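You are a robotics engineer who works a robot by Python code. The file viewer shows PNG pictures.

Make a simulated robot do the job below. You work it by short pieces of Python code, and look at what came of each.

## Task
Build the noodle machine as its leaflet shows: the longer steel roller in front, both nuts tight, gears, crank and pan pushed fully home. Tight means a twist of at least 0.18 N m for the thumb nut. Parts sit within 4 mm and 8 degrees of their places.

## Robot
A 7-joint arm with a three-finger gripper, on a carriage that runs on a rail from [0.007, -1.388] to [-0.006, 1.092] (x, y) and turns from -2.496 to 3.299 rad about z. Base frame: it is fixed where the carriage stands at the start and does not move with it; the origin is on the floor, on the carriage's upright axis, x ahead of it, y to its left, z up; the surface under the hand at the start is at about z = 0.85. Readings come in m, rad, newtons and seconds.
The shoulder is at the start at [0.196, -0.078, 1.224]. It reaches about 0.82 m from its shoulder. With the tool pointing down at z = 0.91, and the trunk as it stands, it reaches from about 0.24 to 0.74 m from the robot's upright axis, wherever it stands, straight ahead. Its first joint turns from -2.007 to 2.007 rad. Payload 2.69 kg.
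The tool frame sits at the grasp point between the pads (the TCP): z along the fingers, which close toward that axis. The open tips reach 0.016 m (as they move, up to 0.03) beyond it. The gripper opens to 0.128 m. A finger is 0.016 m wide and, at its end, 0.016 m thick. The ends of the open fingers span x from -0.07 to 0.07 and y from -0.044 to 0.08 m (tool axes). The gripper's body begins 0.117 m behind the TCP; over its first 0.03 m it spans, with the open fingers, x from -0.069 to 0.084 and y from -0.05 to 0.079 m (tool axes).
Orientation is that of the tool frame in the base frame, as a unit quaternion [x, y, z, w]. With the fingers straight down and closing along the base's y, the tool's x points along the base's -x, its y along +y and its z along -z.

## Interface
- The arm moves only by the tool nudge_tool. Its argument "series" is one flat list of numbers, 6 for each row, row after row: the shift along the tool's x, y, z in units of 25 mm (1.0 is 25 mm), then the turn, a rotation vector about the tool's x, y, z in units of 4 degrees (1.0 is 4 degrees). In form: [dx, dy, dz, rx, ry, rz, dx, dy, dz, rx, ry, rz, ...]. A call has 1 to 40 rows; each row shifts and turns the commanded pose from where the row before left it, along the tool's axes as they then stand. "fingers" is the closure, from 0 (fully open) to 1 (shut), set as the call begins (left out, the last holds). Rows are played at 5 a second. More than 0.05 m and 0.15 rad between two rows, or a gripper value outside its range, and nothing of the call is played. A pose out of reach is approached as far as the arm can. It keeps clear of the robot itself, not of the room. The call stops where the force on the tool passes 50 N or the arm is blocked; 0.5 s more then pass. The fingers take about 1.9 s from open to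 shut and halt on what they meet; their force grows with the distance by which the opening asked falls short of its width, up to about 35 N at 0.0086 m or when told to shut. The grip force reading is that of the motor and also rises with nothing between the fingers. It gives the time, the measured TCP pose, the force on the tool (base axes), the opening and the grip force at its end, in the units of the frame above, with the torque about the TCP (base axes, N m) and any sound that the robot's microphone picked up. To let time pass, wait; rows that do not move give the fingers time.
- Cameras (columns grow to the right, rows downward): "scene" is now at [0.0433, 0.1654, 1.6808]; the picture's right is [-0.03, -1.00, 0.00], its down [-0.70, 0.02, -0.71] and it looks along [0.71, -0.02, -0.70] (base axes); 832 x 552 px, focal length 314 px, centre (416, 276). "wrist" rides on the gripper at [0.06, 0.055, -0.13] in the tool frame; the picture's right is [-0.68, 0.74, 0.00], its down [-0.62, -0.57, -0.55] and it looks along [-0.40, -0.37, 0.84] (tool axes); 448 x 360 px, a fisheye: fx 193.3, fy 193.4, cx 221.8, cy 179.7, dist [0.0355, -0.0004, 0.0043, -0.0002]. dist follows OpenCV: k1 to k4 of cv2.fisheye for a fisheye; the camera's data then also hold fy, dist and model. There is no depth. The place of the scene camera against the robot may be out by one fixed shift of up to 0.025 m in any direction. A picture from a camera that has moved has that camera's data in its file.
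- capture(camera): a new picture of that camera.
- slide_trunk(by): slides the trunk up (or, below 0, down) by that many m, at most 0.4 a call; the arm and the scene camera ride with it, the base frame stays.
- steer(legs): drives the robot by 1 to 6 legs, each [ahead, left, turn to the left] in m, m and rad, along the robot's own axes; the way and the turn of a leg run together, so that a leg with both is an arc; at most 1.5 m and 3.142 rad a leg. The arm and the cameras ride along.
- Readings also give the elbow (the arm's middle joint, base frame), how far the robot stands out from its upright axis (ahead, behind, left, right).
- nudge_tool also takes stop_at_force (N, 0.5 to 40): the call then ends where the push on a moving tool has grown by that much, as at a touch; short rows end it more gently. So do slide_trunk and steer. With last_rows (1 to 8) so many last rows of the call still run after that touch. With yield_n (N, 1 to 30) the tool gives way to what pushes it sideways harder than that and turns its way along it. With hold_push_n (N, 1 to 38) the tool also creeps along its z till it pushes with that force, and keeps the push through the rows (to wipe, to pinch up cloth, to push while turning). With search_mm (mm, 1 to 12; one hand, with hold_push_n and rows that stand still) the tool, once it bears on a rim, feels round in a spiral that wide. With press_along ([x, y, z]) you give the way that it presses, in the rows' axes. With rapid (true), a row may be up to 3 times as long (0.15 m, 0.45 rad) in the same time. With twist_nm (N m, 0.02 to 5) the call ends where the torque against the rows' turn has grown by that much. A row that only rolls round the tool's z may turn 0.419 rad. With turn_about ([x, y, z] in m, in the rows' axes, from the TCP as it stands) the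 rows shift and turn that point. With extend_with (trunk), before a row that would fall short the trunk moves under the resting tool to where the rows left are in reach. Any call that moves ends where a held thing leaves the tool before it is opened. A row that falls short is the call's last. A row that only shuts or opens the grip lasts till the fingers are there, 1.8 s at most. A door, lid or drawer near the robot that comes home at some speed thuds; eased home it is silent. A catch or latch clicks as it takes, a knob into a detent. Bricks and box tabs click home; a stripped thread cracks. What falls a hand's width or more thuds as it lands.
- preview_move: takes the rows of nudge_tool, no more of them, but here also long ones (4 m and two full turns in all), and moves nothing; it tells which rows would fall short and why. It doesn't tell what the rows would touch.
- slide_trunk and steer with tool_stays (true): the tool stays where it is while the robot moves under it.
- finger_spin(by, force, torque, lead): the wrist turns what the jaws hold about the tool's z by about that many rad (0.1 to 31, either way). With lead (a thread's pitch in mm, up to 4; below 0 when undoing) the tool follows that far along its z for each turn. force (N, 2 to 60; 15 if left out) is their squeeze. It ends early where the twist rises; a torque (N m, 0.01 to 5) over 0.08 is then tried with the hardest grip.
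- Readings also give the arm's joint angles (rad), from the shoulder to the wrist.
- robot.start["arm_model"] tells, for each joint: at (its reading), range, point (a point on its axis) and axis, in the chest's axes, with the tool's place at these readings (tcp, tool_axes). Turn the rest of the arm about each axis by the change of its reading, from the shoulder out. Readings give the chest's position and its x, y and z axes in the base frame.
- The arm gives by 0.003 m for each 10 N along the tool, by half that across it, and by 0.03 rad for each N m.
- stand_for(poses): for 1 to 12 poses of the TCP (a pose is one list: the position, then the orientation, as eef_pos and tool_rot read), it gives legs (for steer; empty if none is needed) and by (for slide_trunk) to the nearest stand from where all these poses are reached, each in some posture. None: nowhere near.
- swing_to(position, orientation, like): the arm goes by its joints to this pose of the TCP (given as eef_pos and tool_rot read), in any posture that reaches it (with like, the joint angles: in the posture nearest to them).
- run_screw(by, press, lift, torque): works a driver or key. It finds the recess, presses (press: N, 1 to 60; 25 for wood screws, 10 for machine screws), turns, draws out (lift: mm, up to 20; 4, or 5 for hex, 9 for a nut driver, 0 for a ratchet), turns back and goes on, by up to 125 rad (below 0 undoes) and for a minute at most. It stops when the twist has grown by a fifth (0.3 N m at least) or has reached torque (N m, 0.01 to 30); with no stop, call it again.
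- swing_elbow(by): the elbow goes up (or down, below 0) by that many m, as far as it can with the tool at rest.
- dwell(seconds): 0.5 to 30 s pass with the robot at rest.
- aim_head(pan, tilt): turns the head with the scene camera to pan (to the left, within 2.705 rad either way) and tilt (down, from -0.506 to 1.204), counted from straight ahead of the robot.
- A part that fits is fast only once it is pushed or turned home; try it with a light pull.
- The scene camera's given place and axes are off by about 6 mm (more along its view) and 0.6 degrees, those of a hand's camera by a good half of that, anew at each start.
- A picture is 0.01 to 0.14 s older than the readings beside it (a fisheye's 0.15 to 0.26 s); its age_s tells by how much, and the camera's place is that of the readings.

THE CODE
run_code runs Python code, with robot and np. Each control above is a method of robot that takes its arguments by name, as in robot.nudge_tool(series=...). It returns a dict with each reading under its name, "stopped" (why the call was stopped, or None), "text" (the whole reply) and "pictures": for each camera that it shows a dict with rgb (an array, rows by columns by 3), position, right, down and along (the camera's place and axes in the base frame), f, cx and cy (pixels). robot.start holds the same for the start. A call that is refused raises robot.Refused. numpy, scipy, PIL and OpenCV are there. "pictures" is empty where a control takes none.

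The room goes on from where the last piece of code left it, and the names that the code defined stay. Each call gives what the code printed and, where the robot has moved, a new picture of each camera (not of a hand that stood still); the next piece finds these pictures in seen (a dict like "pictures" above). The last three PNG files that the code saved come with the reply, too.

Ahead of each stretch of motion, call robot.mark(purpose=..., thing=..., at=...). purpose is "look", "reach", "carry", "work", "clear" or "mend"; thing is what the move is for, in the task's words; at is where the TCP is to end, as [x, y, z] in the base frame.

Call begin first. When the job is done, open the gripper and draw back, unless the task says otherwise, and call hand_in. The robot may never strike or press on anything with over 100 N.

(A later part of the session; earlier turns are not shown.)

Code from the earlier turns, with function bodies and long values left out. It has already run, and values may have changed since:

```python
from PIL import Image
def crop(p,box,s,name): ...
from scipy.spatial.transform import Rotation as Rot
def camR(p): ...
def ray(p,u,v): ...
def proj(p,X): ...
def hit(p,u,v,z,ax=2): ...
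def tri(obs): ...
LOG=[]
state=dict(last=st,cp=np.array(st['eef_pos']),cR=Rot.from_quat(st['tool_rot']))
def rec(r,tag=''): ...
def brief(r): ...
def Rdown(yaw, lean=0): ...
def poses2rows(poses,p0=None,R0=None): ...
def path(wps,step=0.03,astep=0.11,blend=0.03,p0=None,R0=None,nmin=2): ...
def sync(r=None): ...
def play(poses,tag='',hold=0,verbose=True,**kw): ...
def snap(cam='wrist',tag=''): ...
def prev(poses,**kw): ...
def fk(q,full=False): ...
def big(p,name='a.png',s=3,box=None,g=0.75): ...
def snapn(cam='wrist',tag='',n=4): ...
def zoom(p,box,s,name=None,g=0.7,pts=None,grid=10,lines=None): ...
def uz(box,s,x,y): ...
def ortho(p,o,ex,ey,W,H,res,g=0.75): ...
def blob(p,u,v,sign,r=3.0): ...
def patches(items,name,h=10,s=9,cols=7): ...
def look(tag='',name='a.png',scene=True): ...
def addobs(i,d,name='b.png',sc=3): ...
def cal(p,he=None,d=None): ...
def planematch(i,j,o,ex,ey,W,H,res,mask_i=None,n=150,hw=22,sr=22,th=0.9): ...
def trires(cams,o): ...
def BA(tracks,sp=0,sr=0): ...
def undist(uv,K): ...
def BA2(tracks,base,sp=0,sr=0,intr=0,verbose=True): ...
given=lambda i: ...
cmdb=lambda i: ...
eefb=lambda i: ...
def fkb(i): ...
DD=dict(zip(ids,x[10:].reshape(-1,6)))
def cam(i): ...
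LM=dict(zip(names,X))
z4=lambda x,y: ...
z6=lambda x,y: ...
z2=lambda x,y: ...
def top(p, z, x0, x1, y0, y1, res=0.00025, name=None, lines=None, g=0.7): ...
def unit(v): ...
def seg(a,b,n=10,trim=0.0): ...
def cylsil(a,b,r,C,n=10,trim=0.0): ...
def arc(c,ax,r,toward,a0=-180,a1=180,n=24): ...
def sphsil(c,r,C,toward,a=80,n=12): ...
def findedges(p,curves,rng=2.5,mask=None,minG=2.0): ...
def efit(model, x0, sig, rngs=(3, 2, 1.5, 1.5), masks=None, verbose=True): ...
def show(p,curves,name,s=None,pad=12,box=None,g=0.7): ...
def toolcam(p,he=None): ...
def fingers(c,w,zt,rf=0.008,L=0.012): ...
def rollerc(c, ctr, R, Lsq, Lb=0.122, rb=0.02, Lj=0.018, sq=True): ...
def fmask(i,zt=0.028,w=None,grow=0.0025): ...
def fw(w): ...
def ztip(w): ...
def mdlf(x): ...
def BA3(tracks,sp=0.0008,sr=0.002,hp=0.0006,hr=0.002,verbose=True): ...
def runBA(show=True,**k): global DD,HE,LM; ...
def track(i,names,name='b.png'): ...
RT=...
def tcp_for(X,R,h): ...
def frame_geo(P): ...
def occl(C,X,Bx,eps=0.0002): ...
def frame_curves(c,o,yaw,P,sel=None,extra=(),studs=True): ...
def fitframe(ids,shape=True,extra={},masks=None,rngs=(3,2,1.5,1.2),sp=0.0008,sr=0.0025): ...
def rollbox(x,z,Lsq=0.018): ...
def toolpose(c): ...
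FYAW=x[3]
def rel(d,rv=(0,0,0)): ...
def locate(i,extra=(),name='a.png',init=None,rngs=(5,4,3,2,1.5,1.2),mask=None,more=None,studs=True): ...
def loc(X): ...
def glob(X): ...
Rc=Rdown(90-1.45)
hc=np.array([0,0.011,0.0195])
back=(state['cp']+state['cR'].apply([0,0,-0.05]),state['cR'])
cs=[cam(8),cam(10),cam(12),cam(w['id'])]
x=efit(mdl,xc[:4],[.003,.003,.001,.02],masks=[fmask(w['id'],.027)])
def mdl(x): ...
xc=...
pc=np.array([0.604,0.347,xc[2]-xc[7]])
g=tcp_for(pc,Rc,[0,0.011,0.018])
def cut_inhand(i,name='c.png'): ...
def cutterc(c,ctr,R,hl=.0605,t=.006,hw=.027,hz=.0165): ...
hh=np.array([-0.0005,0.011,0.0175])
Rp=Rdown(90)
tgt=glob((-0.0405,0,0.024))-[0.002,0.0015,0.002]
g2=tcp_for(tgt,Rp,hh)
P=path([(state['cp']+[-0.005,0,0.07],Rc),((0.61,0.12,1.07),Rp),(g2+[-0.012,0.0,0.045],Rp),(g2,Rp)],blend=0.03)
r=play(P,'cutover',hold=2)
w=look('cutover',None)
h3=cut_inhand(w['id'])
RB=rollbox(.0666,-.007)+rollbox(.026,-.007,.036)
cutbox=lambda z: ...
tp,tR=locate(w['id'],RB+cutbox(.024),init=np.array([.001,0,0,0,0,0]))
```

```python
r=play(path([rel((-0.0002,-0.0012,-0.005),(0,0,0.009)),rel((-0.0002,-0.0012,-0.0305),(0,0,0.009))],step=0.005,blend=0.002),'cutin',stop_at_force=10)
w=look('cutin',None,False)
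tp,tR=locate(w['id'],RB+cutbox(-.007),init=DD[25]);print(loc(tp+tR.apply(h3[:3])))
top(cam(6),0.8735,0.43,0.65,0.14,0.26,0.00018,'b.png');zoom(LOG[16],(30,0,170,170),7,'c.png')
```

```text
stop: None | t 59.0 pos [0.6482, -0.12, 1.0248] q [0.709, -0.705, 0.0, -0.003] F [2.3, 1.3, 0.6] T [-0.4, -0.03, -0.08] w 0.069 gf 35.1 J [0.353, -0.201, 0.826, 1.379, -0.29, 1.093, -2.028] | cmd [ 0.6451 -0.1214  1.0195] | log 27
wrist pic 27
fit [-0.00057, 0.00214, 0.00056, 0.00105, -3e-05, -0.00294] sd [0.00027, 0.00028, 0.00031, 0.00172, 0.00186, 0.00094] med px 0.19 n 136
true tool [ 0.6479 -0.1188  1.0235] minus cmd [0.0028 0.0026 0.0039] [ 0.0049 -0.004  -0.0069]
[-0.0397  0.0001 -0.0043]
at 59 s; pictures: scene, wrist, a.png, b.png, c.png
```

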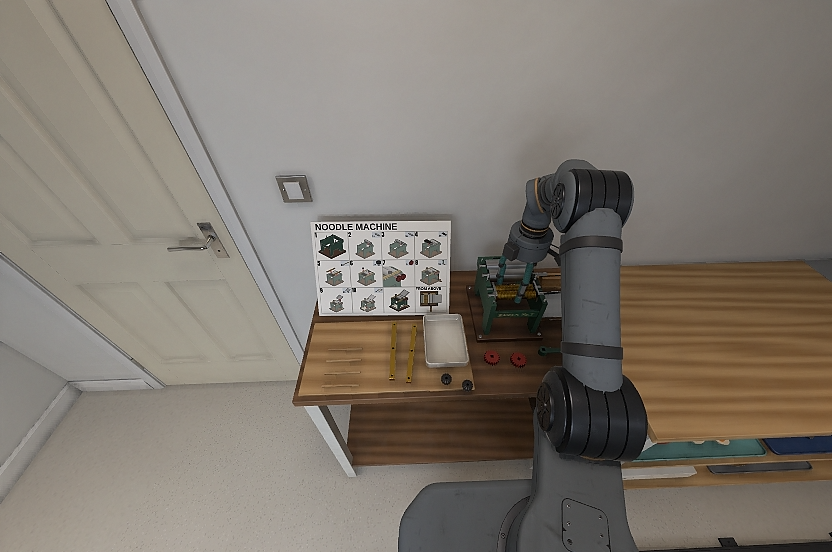

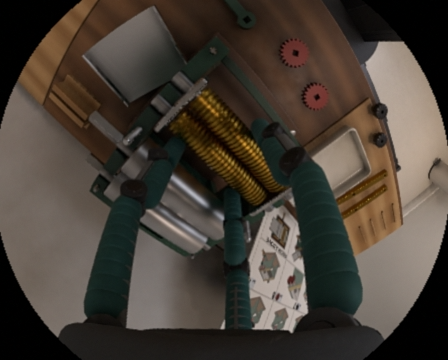

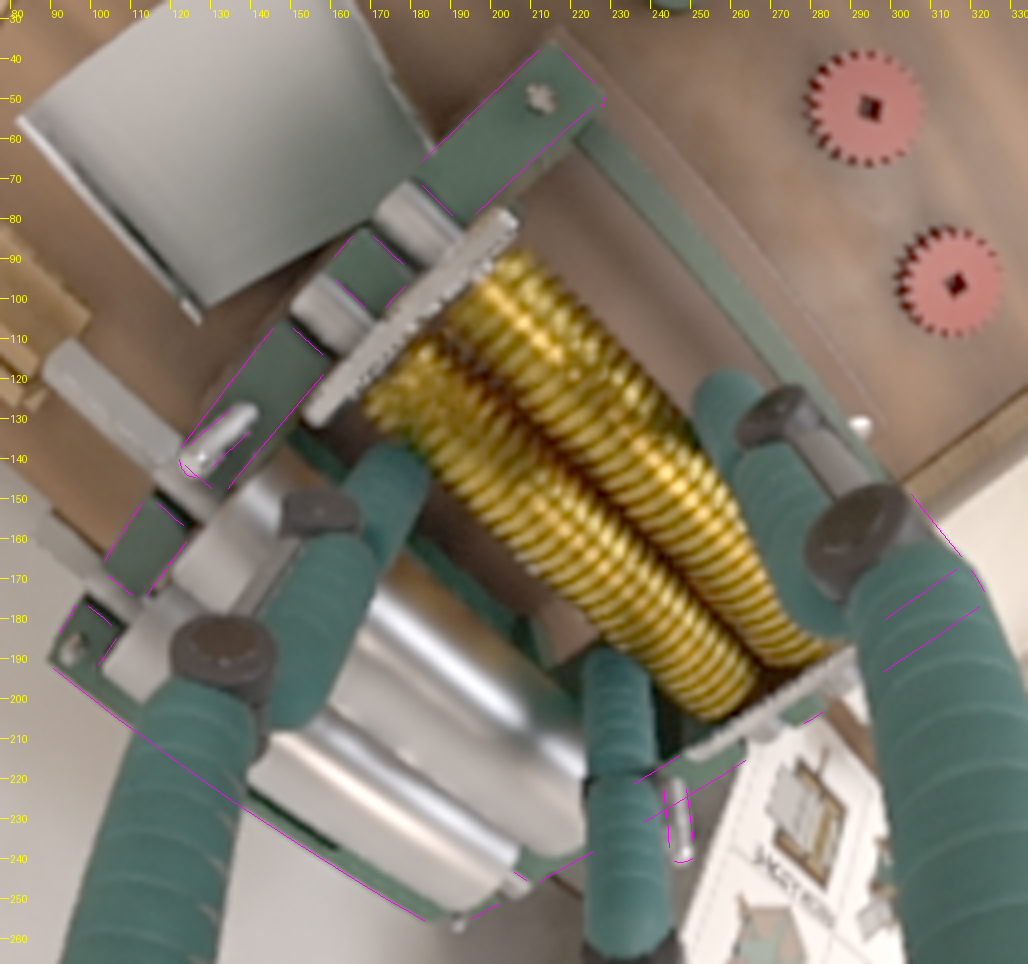

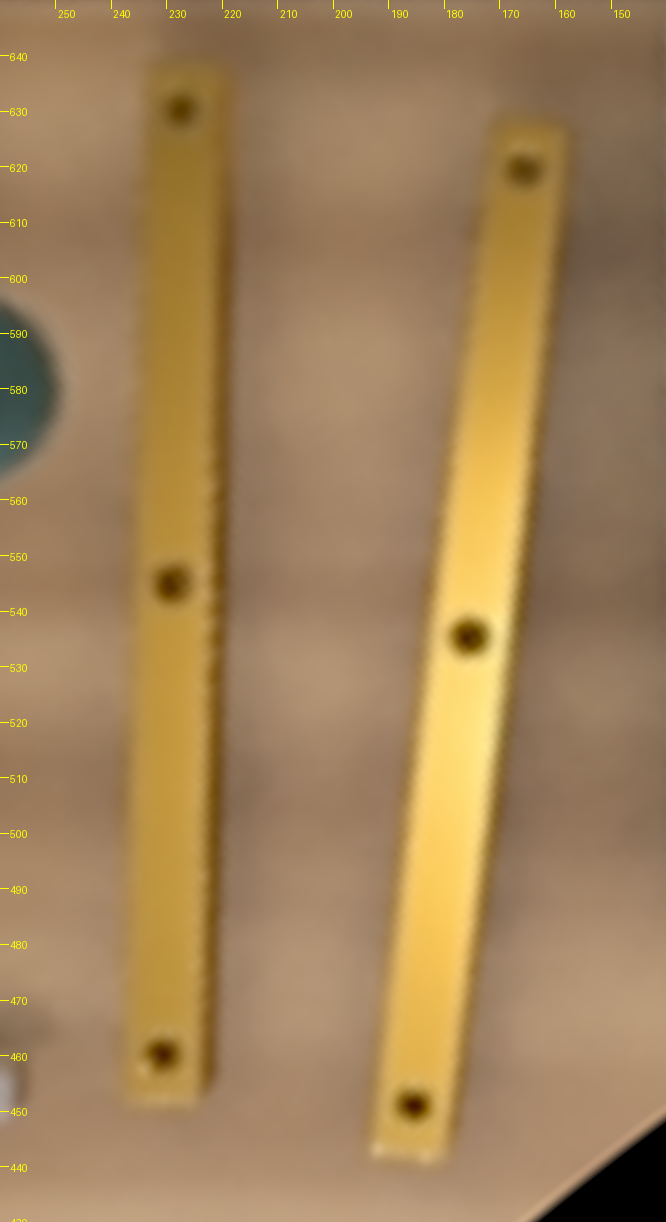

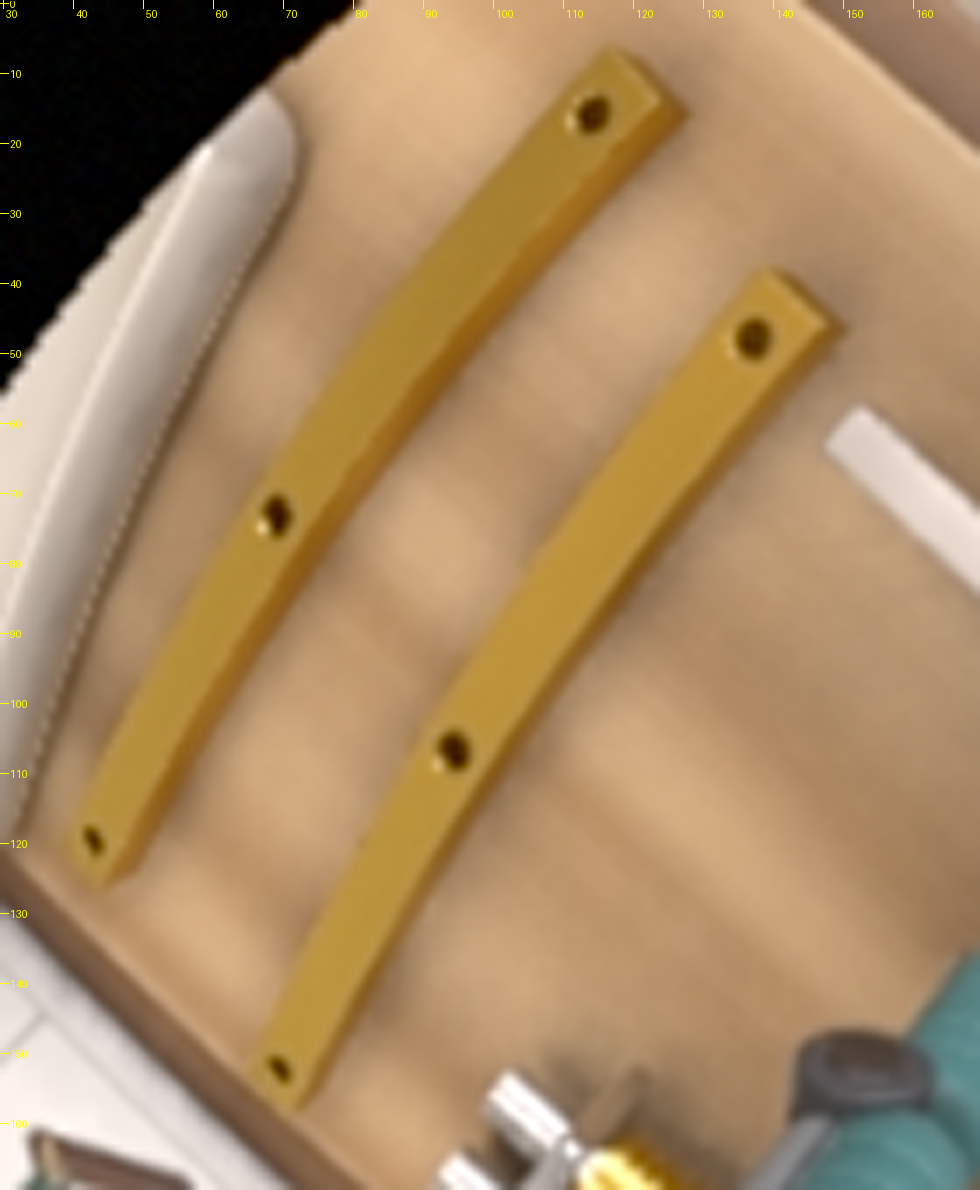

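```python
robot.mark(purpose='clear',thing='cutter',at=(state['cp']+[0,0,0.06]).tolist())
r=play([],hold=1,fingers=fw(0.078))
w=look('cutrel',None,False)
tp,tR=locate(w['id'],RB+cutbox(-.007),init=DD[27])
c=cam(w['id']);m=lambda x:[(c,cutterc(c,glob(x[:3]),Rot.from_rotvec(x[3:]),*xc[4:]))]
x=efit(m,[-.0405,0,-.006,0,0,FYAW],[.001,.002,.003,.02,.02,.005],rngs=(3,2,1.5),masks=[fmask(w['id'],.03)]);show(*m(x)[0],'c.png')
```

```text
stop: None | t 60.1 pos [0.6477, -0.1202, 1.0249] q [0.709, -0.705, 0.001, -0.004] F [0.2, -0.5, -1.0] T [-0.04, -0.03, -0.02] w 0.0784 gf 0.1 J [0.353, -0.201, 0.824, 1.382, -0.288, 1.089, -2.026] | cmd [ 0.6451 -0.1214  1.0195] | log 28
wrist pic 28
fit [6e-05, 0.0012, -0.0007, 0.00319, 0.00028, -0.00163] sd [0.00028, 0.00029, 0.00034, 0.00178, 0.00194, 0.00098] med px 0.20 n 129
true tool [ 0.6473 -0.1191  1.0239] minus cmd [0.0022 0.0023 0.0043] [ 0.0069 -0.0069 -0.004 ]
fit [-0.04043, 8e-05, -0.00538, 0.01422, 0.01712, 0.00765] sd [0.00025, 0.0001, 0.0005, 0.00488, 0.01288, 0.00219] med px 0.26 n 56
at 60 s; pictures: scene, wrist, a.png, c.png
```

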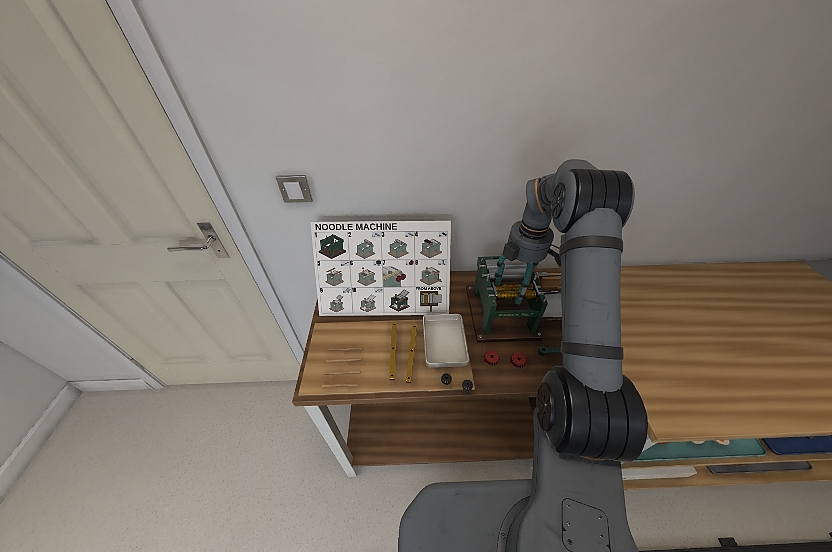

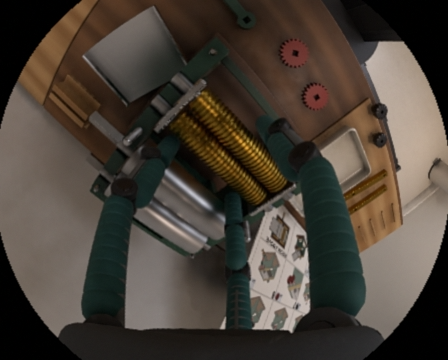

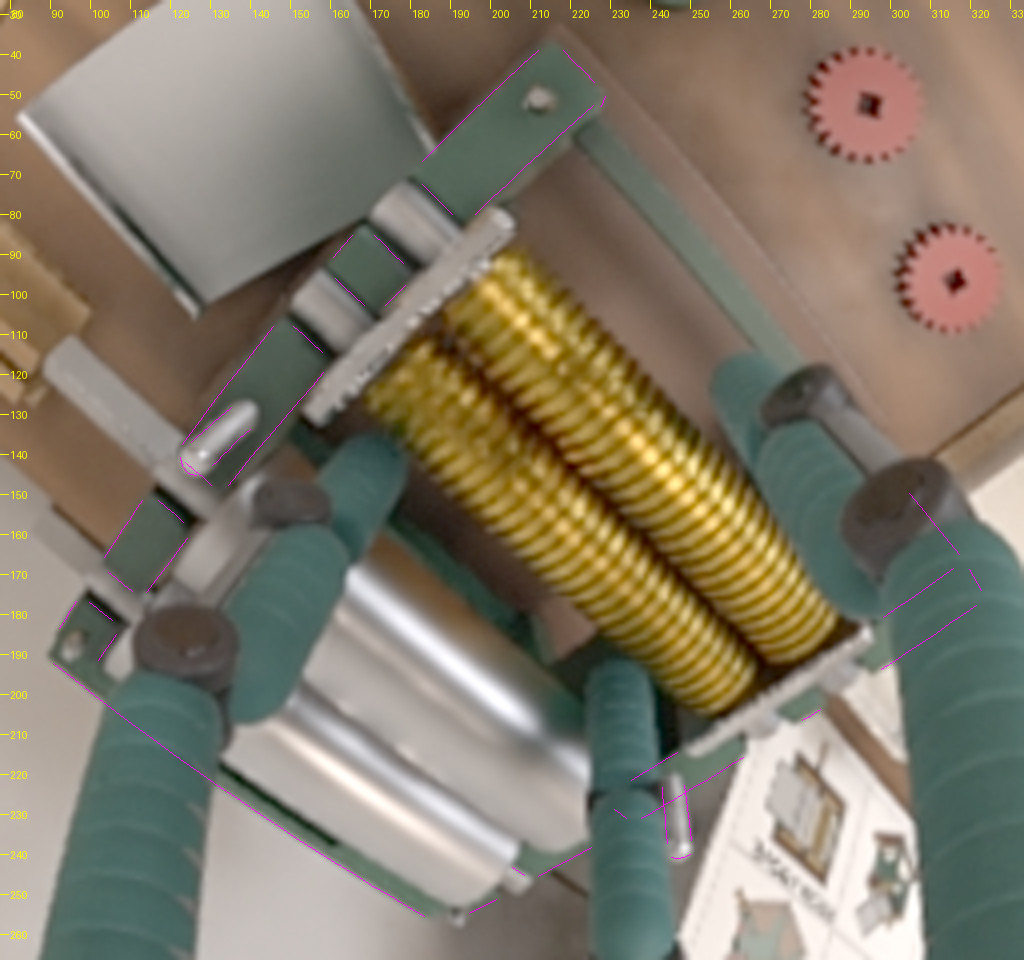

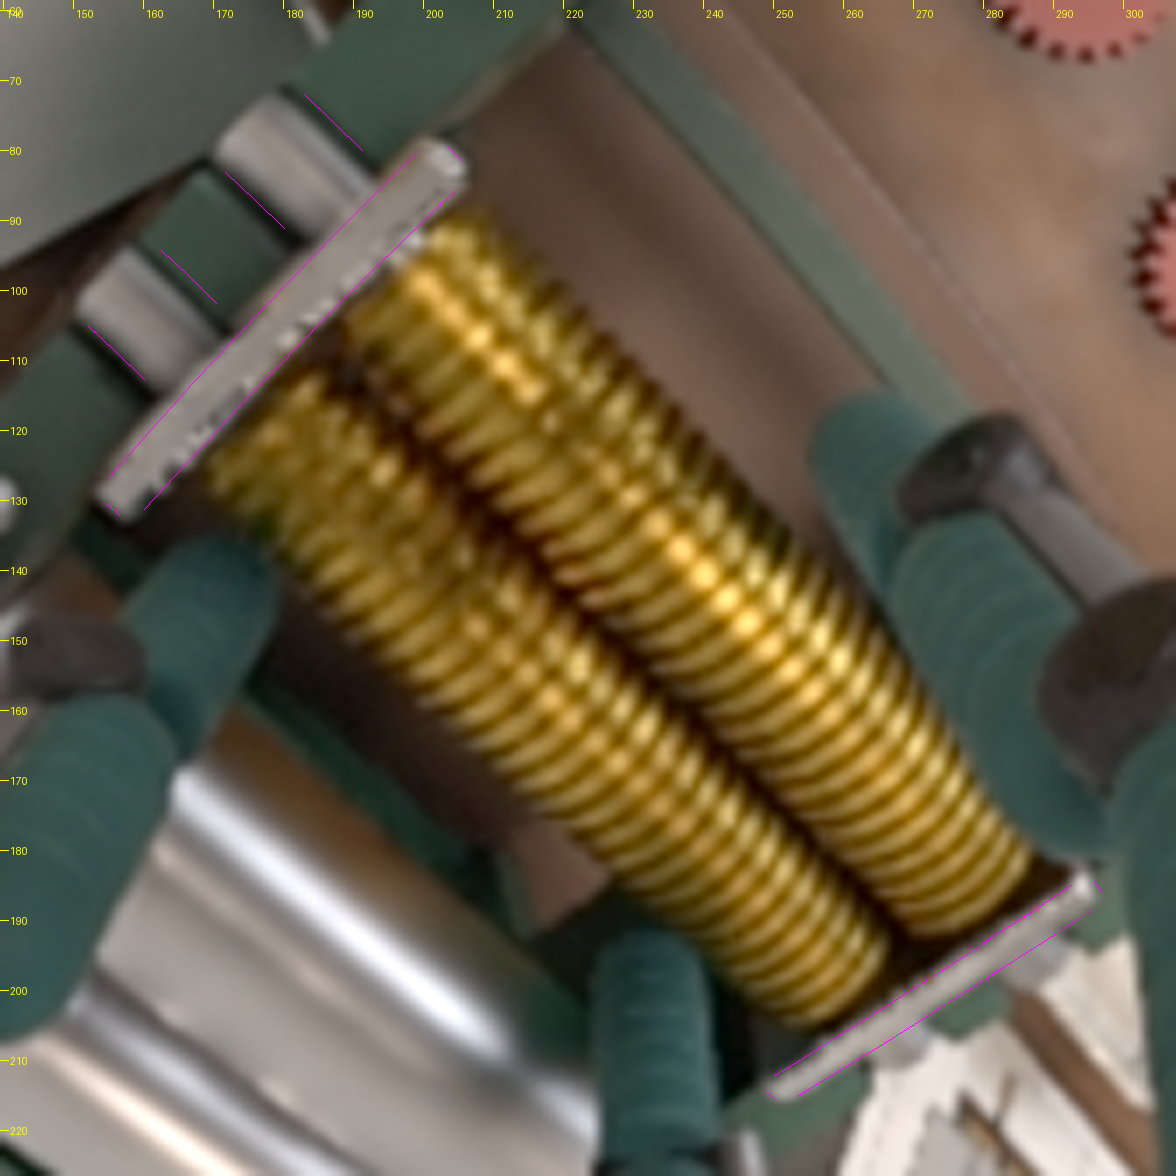

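```python
def ang(v): return np.degrees(np.arctan2(v[1],v[0]))
aB=ang(LM['sBb']-LM['sBf']);RsB=Rdown(60+aB);gB=np.array([0.5436,0.2342,0.892])
robot.mark(purpose='reach',thing='left strap',at=gB.tolist())
r=play(path([rel((0,0,0.05))],step=0.025),'up',verbose=False)
P=path([((0.60,0.05,1.06),Rdown(78)),(gB+[0,0,0.07],RsB),(gB+[0,0,0.03],RsB)],blend=0.04)
r=play(P,'sBa',fingers=fw(0.042));w=look('sBa',None)
def strapc(c,ctr,R,hw=.007,hl=.0935,hx=.085,holes=(-1,0,1),th=None):
    # ctr = middle hole on the top face
    f=lambda *v:np.asarray(ctr)+R.apply(v);out=[seg(f(-hl,s*hw,0),f(hl,s*hw,0),40,.02) for s in(-1,1)]+[seg(f(s*hl,-hw,0),f(s*hl,hw,0),4,.25) for s in(-1,1)]
    out+=[arc(f(k*hx,0,0),R.apply([0,0,1]),.0036 if k==0 else .003,R.apply([1,0,0]),n=14) for k in holes]
    if th is not None:
        s=np.sign(R.inv().apply(c['position']-ctr)[1]);out.append(seg(f(-hl,s*hw,-th),f(hl,s*hw,-th),40,.02))
    return out
def gtool(i): return toolpose(cam(i))
tp,tR=gtool(w['id']);print('given-cmd',tp-state['cp'],(tR*state['cR'].inv()).as_rotvec())
cs=[cam(16),cam(8)];m=lambda x:[(c,strapc(c,np.array(x[:3])+(x[8:] if k==0 else 0),Rot.from_euler('z',x[3]),*x[4:7],th=x[7])) for k,c in enumerate(cs)]
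xs=efit(m,[*LM['sBm'],np.radians(aB),.007,.0935,.085,.011,0,0,0],[.002]*3+[.01,.001,.002,.002,.002,.002,.002,.002],rngs=(3,2,1.5,1.2));show(*m(xs)[0],'b.png')
c=cam(w['id']);m=lambda x:[(c,strapc(c,x[:3],Rot.from_euler('z',x[3]),*xs[4:7]))]
x=efit(m,xs[:4],[.003,.003,.002,.02],rngs=(4,3,2,1.5),masks=[fmask(w['id'],.03)]);show(*m(x)[0],'c.png')
```

```text
stop: None | t 65.9 pos [0.545, 0.2357, 0.9221] q [-0.492, 0.871, -0.001, -0.001] F [0.4, 0.2, -0.1] T [0.0, 0.02, -0.01] w 0.0425 gf 0.0 J [-0.176, -0.386, 0.92, 1.728, -0.15, 0.572, -0.607] | cmd [0.5436 0.2342 0.922 ] | log 29
wrist pic 29
given-cmd [0.0003 0.0013 0.0002] [-0.003   0.0013  0.0005]
fit [0.54584, 0.22851, 0.87117, -0.02028, 0.00678, 0.09438, 0.08545, 0.0002, -0.00111, 0.00112, 0.00024] sd [0.00049, 0.00048, 0.00154, 0.00057, 6e-05, 0.0006, 0.00054, 0.00024, 0.0004, 0.00017, 0.00053] med px 0.10 n 338
fit [0.54771, 0.23277, 0.8725, -0.00475] sd [0.00043, 0.00017, 0.00055, 0.00252] med px 0.16 n 81
at 66 s; pictures: scene, wrist, b.png, c.png
```

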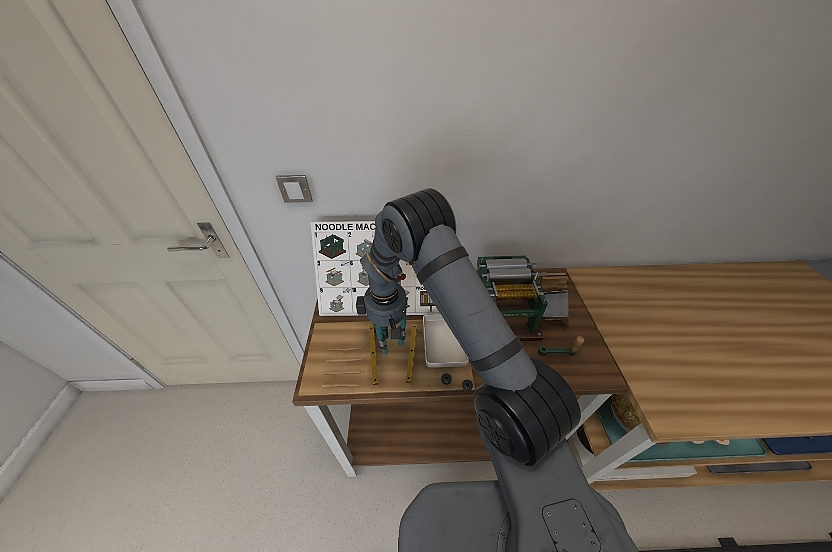

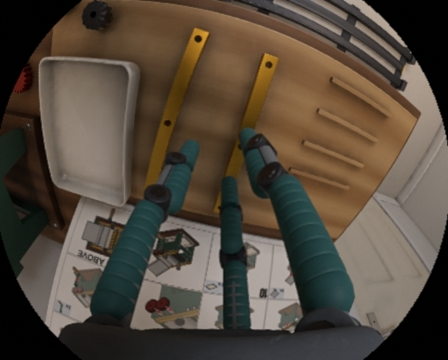

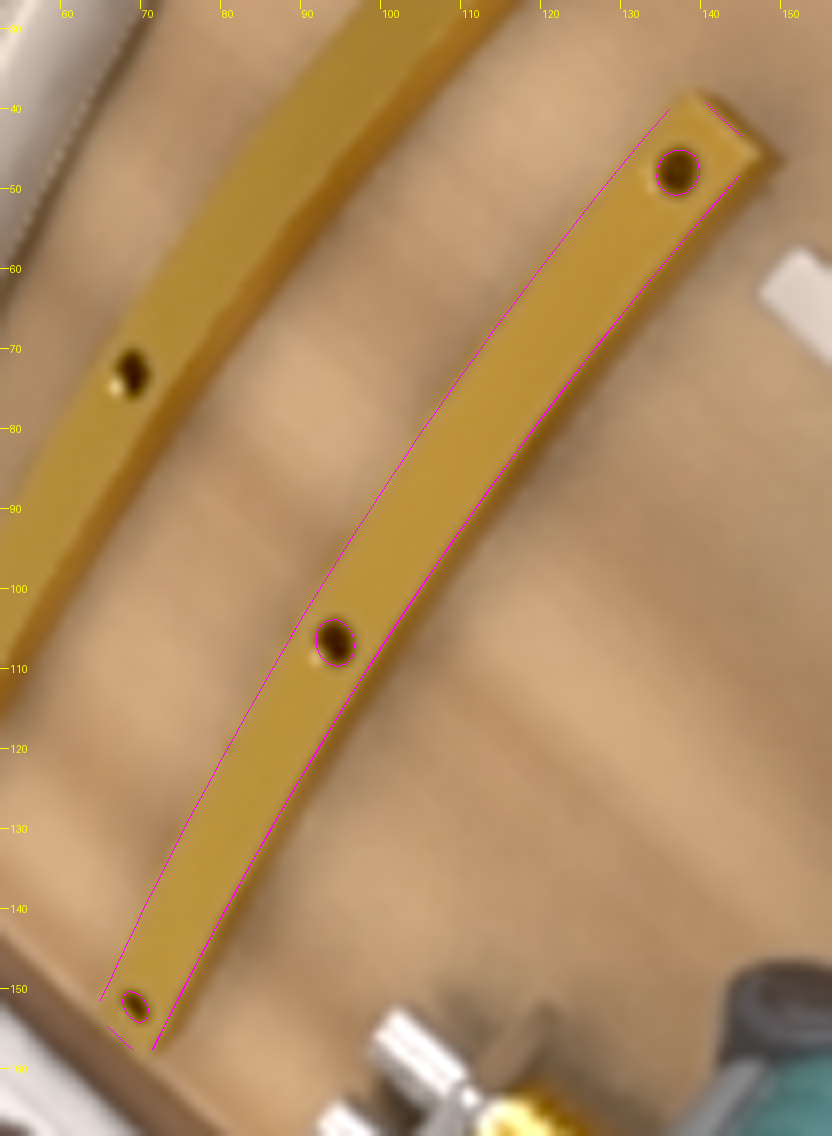

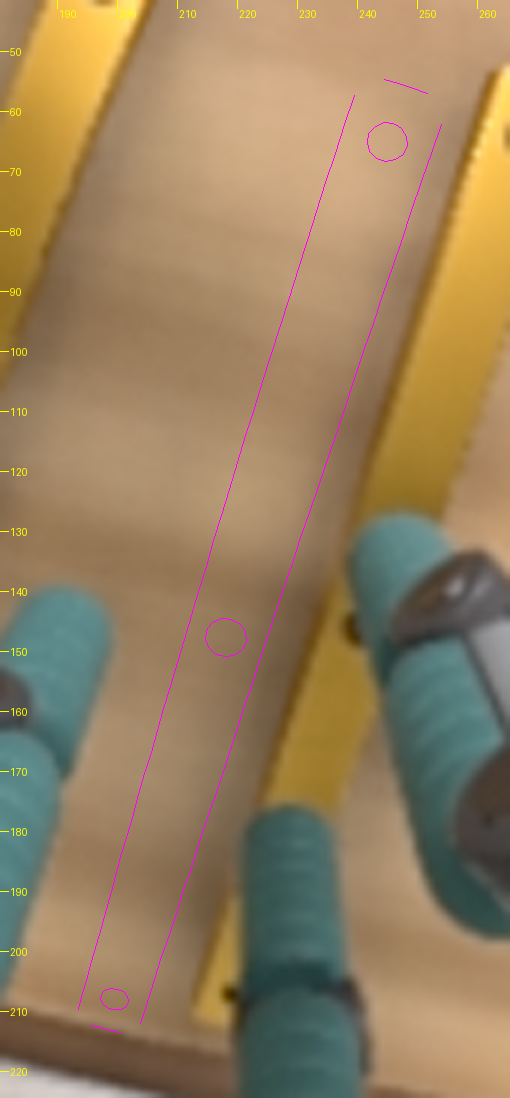

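```python
sc=[q for q in LOG if q['cam']=='scene'];print([(q['id'],q['tag']) for q in sc])
a=zoom(sc[-2],(290,240,600,405),4);b=zoom(sc[-1],(290,240,600,405),4);im=Image.new('RGB',(a.width,a.height*2));im.paste(a,(0,0));im.paste(b,(0,a.height));im.save('a.png')
print(state['last']['text'])
top(cam(29),0.8733,0.41,0.66,0.05,0.33,0.00022,'b.png')
```

```text
[(0, 'start'), (3, 'way1*'), (5, 'way2*'), (7, 'way3*'), (9, 'way4*'), (11, 'r1a*'), (14, 'r1over*'), (17, 'r2a*'), (20, 'r2over*'), (23, 'cuta*'), (26, 'cutover*'), (30, 'sBa*')]
time: 65.9
eef_pos: [0.545, 0.2357, 0.9221]
tool_rot: [-0.492, 0.871, -0.001, -0.001]
ft_force: [0.4, 0.2, -0.1]
torque: [0.0, 0.02, -0.01]
gripper_width: 0.0425
finger_force: 0.0
joint angles: [-0.176, -0.386, 0.92, 1.728, -0.15, 0.572, -0.607]
elbow: [0.4273, 0.1637, 1.3904]
joints allow a turn about the tool's z of: [3.84, -2.443]
trunk travel left (down, up): [-0.862, 0.128]
robot x, y, heading: [-0.0009, -0.0002, 0.002]
stands out: [0.614, 0.219, 1.303, 1.599]
chest position: [0.0008, 0.0005, 1.2447]
chest axes: [[1.0, 0.0, 0.0001], [0.0, 1.0, -0.0001], [-0.0001, 0.0001, 1.0]]
head pan, tilt: [-0.031, 0.782]
at 66 s; pictures: a.png, b.png
```

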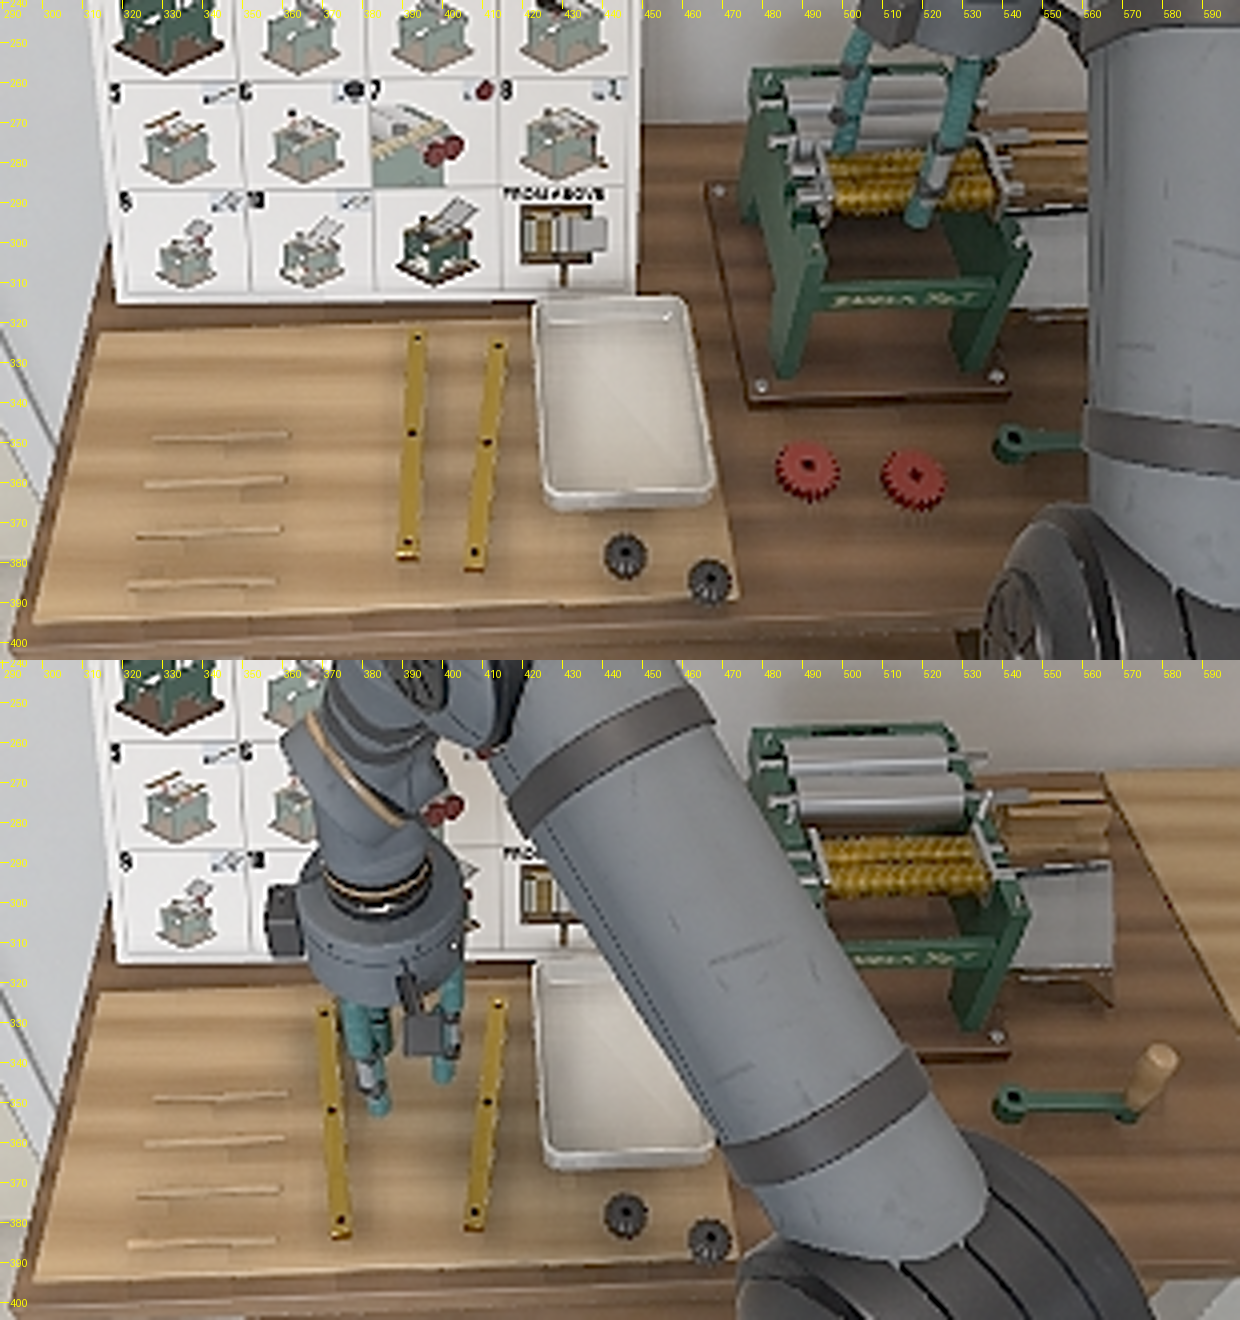

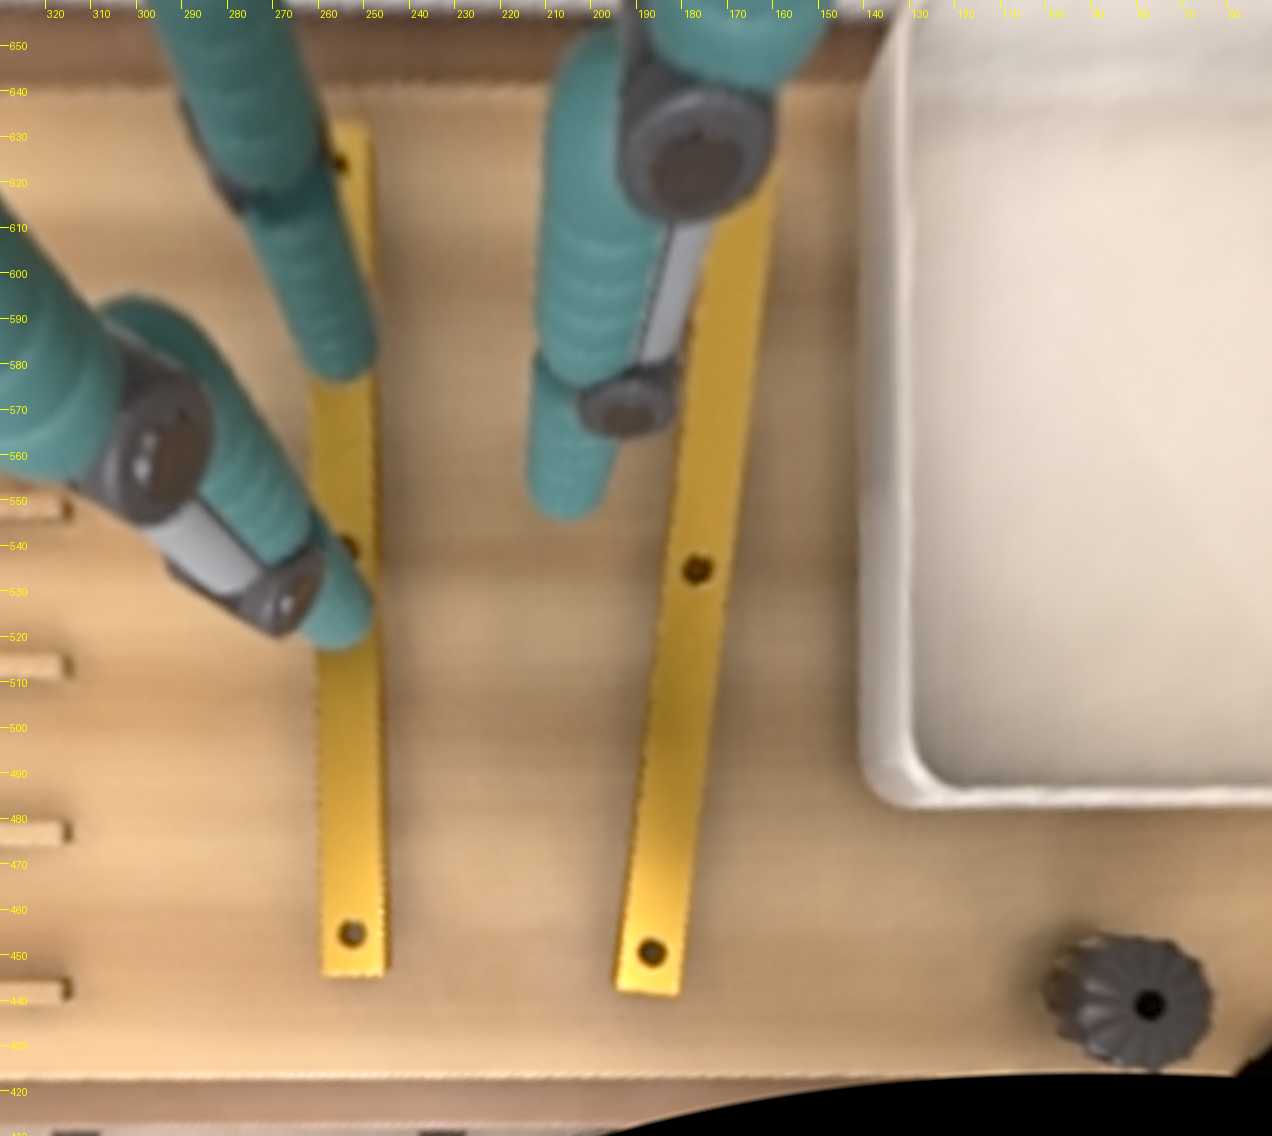

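```python
r=rec(robot.dwell(seconds=0.7));brief(r)
w=look('sBa2',None)
top(cam(w['id']),0.8733,0.41,0.66,0.10,0.36,0.00022,'b.png');zoom(LOG[-1],(290,240,600,405),4,'a.png')
```

```text
stop: None | t 66.6 pos [0.545, 0.2353, 0.9223] q [-0.492, 0.871, -0.001, -0.001] F [-0.7, -0.3, -0.3] T [-0.01, -0.01, -0.01] w 0.0425 gf 0.2 J [-0.175, -0.387, 0.92, 1.731, -0.148, 0.569, -0.607] | cmd [0.5436 0.2342 0.922 ] | log 31
wrist pic 31
at 67 s; pictures: scene, wrist, b.png, a.png
```

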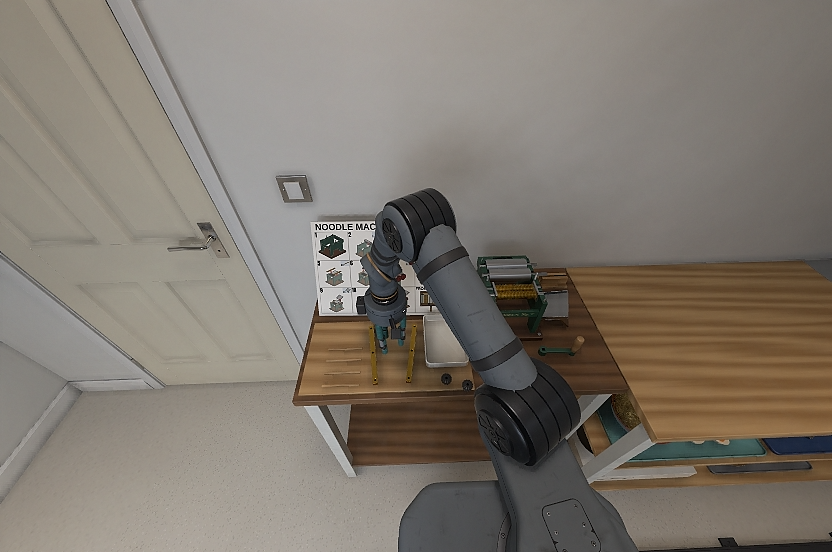

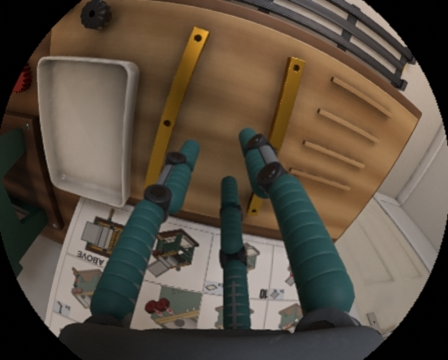

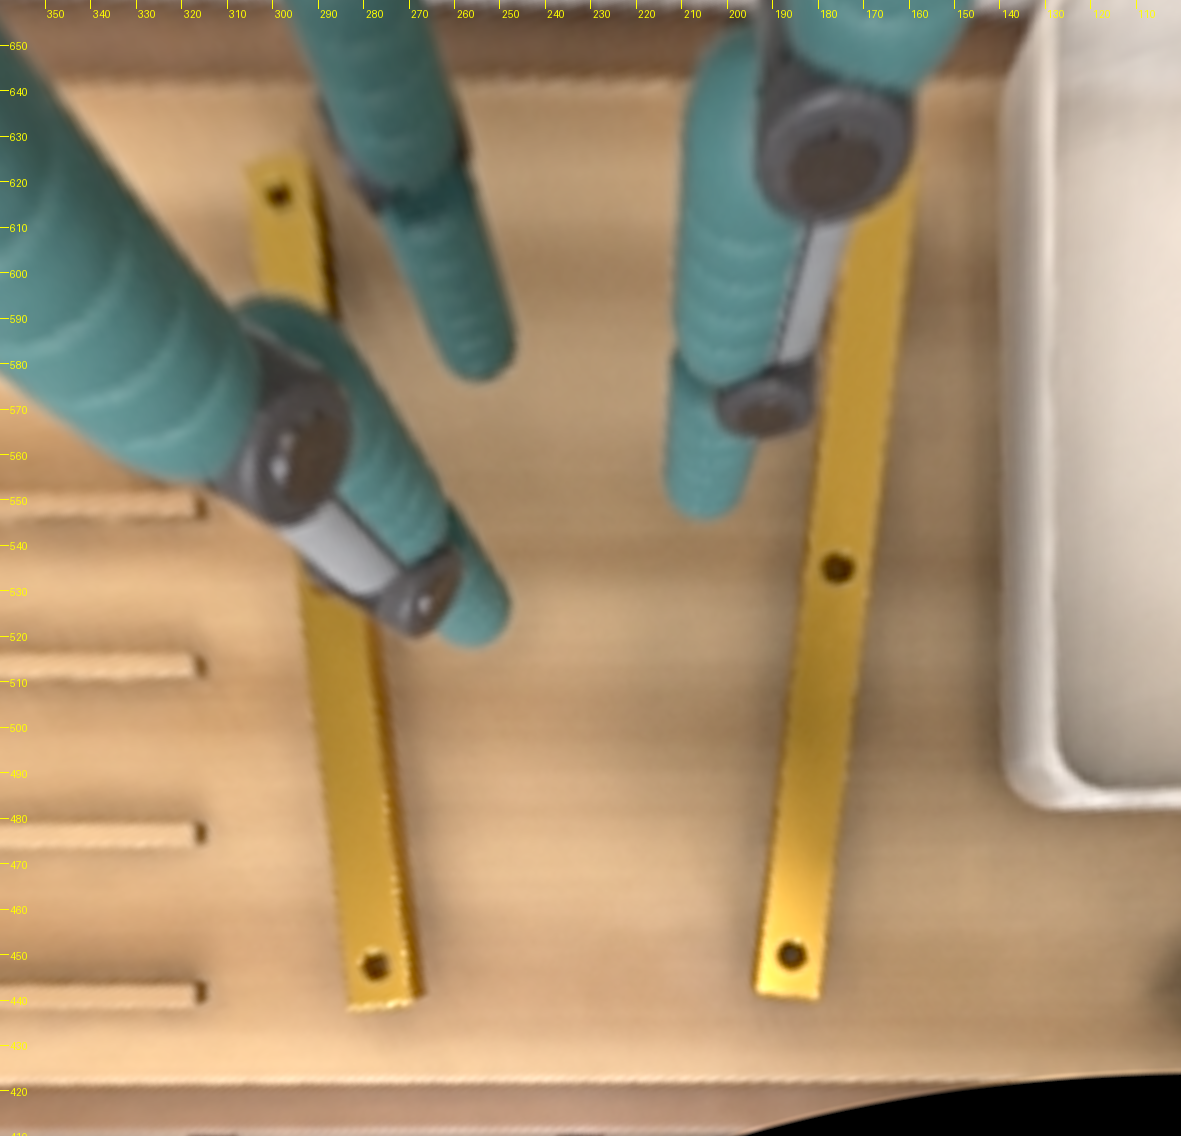

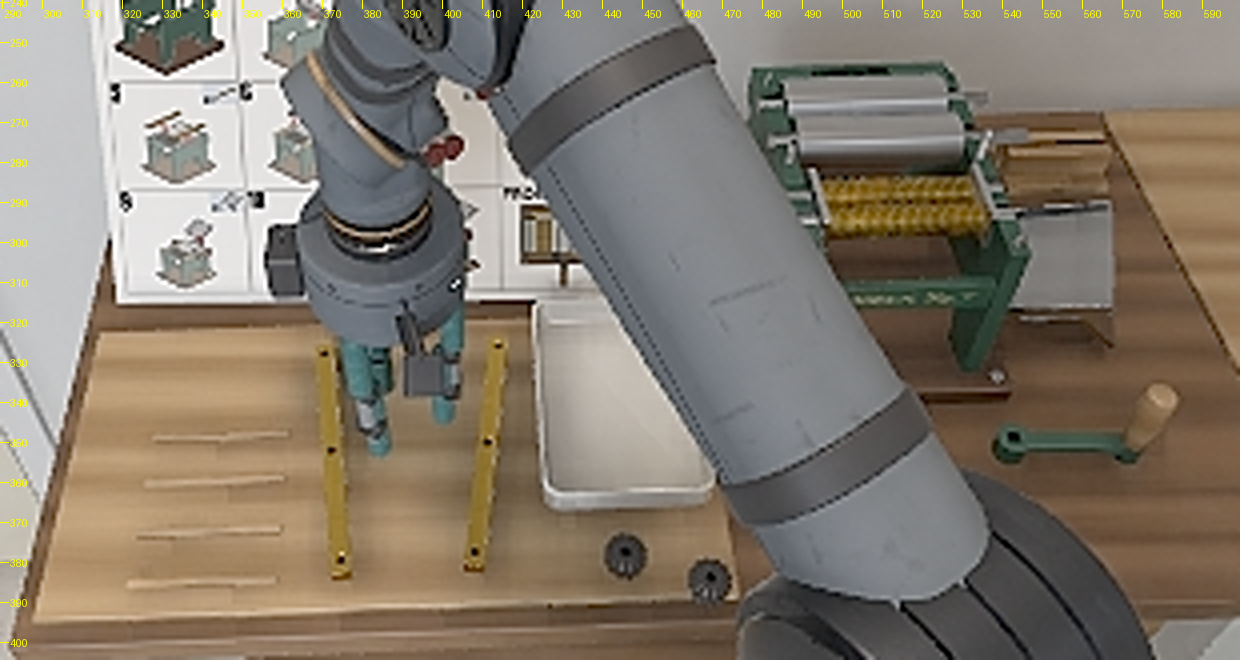

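```python
c=cam(31);m=lambda x:[(c,strapc(c,x[:3],Rot.from_euler('z',x[3]),.0069,.094,.085))]
x=efit(m,[.5322,.2878,.8733,np.radians(7.2)],[.003,.003,.002,.02],rngs=(3,2,1.5),masks=[fmask(31,.03)])
off=gtool(31)[0]-state['cp'];print(off)
aB=np.degrees(x[3]);RsB=Rdown(60+aB);gB=x[:3]+Rot.from_euler('z',x[3]).apply([-0.0015,0.005,0])-off;gB[2]=0.8915
robot.mark(purpose='reach',thing='left strap',at=gB.tolist())
r=play(path([(gB+[0,0,0.027],RsB),(gB+[0,0,0.018],RsB)],step=0.02,blend=0.01),'sBb',fingers=fw(0.037),hold=1)
w=look('sBb',None,False)
c=cam(w['id']);x2=efit(m,x,[.003,.003,.002,.02],rngs=(3,2,1.5),masks=[fmask(w['id'],.03)]);show(*m(x2)[0],'c.png')
tp,tR=gtool(w['id']);print('strap rel tcp',Rot.from_euler('z',-x2[3]).apply(x2[:3]-tp))
```

```text
fit [0.53173, 0.28779, 0.87387, 0.12543] sd [0.00021, 0.00045, 0.00124, 0.00234] med px 0.10 n 55
[0.0003 0.0009 0.0004]
stop: None | t 68.2 pos [0.5295, 0.2939, 0.9101] q [-0.555, 0.832, 0.001, 0.001] F [-0.2, -0.6, -0.1] T [0.0, -0.01, -0.02] w 0.0372 gf 0.1 J [-0.253, -0.419, 0.986, 1.634, -0.147, 0.604, -0.663] | cmd [0.5293 0.2917 0.9095] | log 33
wrist pic 33
fit [0.53228, 0.28682, 0.87227, 0.12486] sd [0.0001, 6e-05, 0.00023, 0.00095] med px 0.19 n 107
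strap rel tcp [ 0.0032 -0.0059 -0.0379]
at 68 s; pictures: scene, wrist, c.png
```

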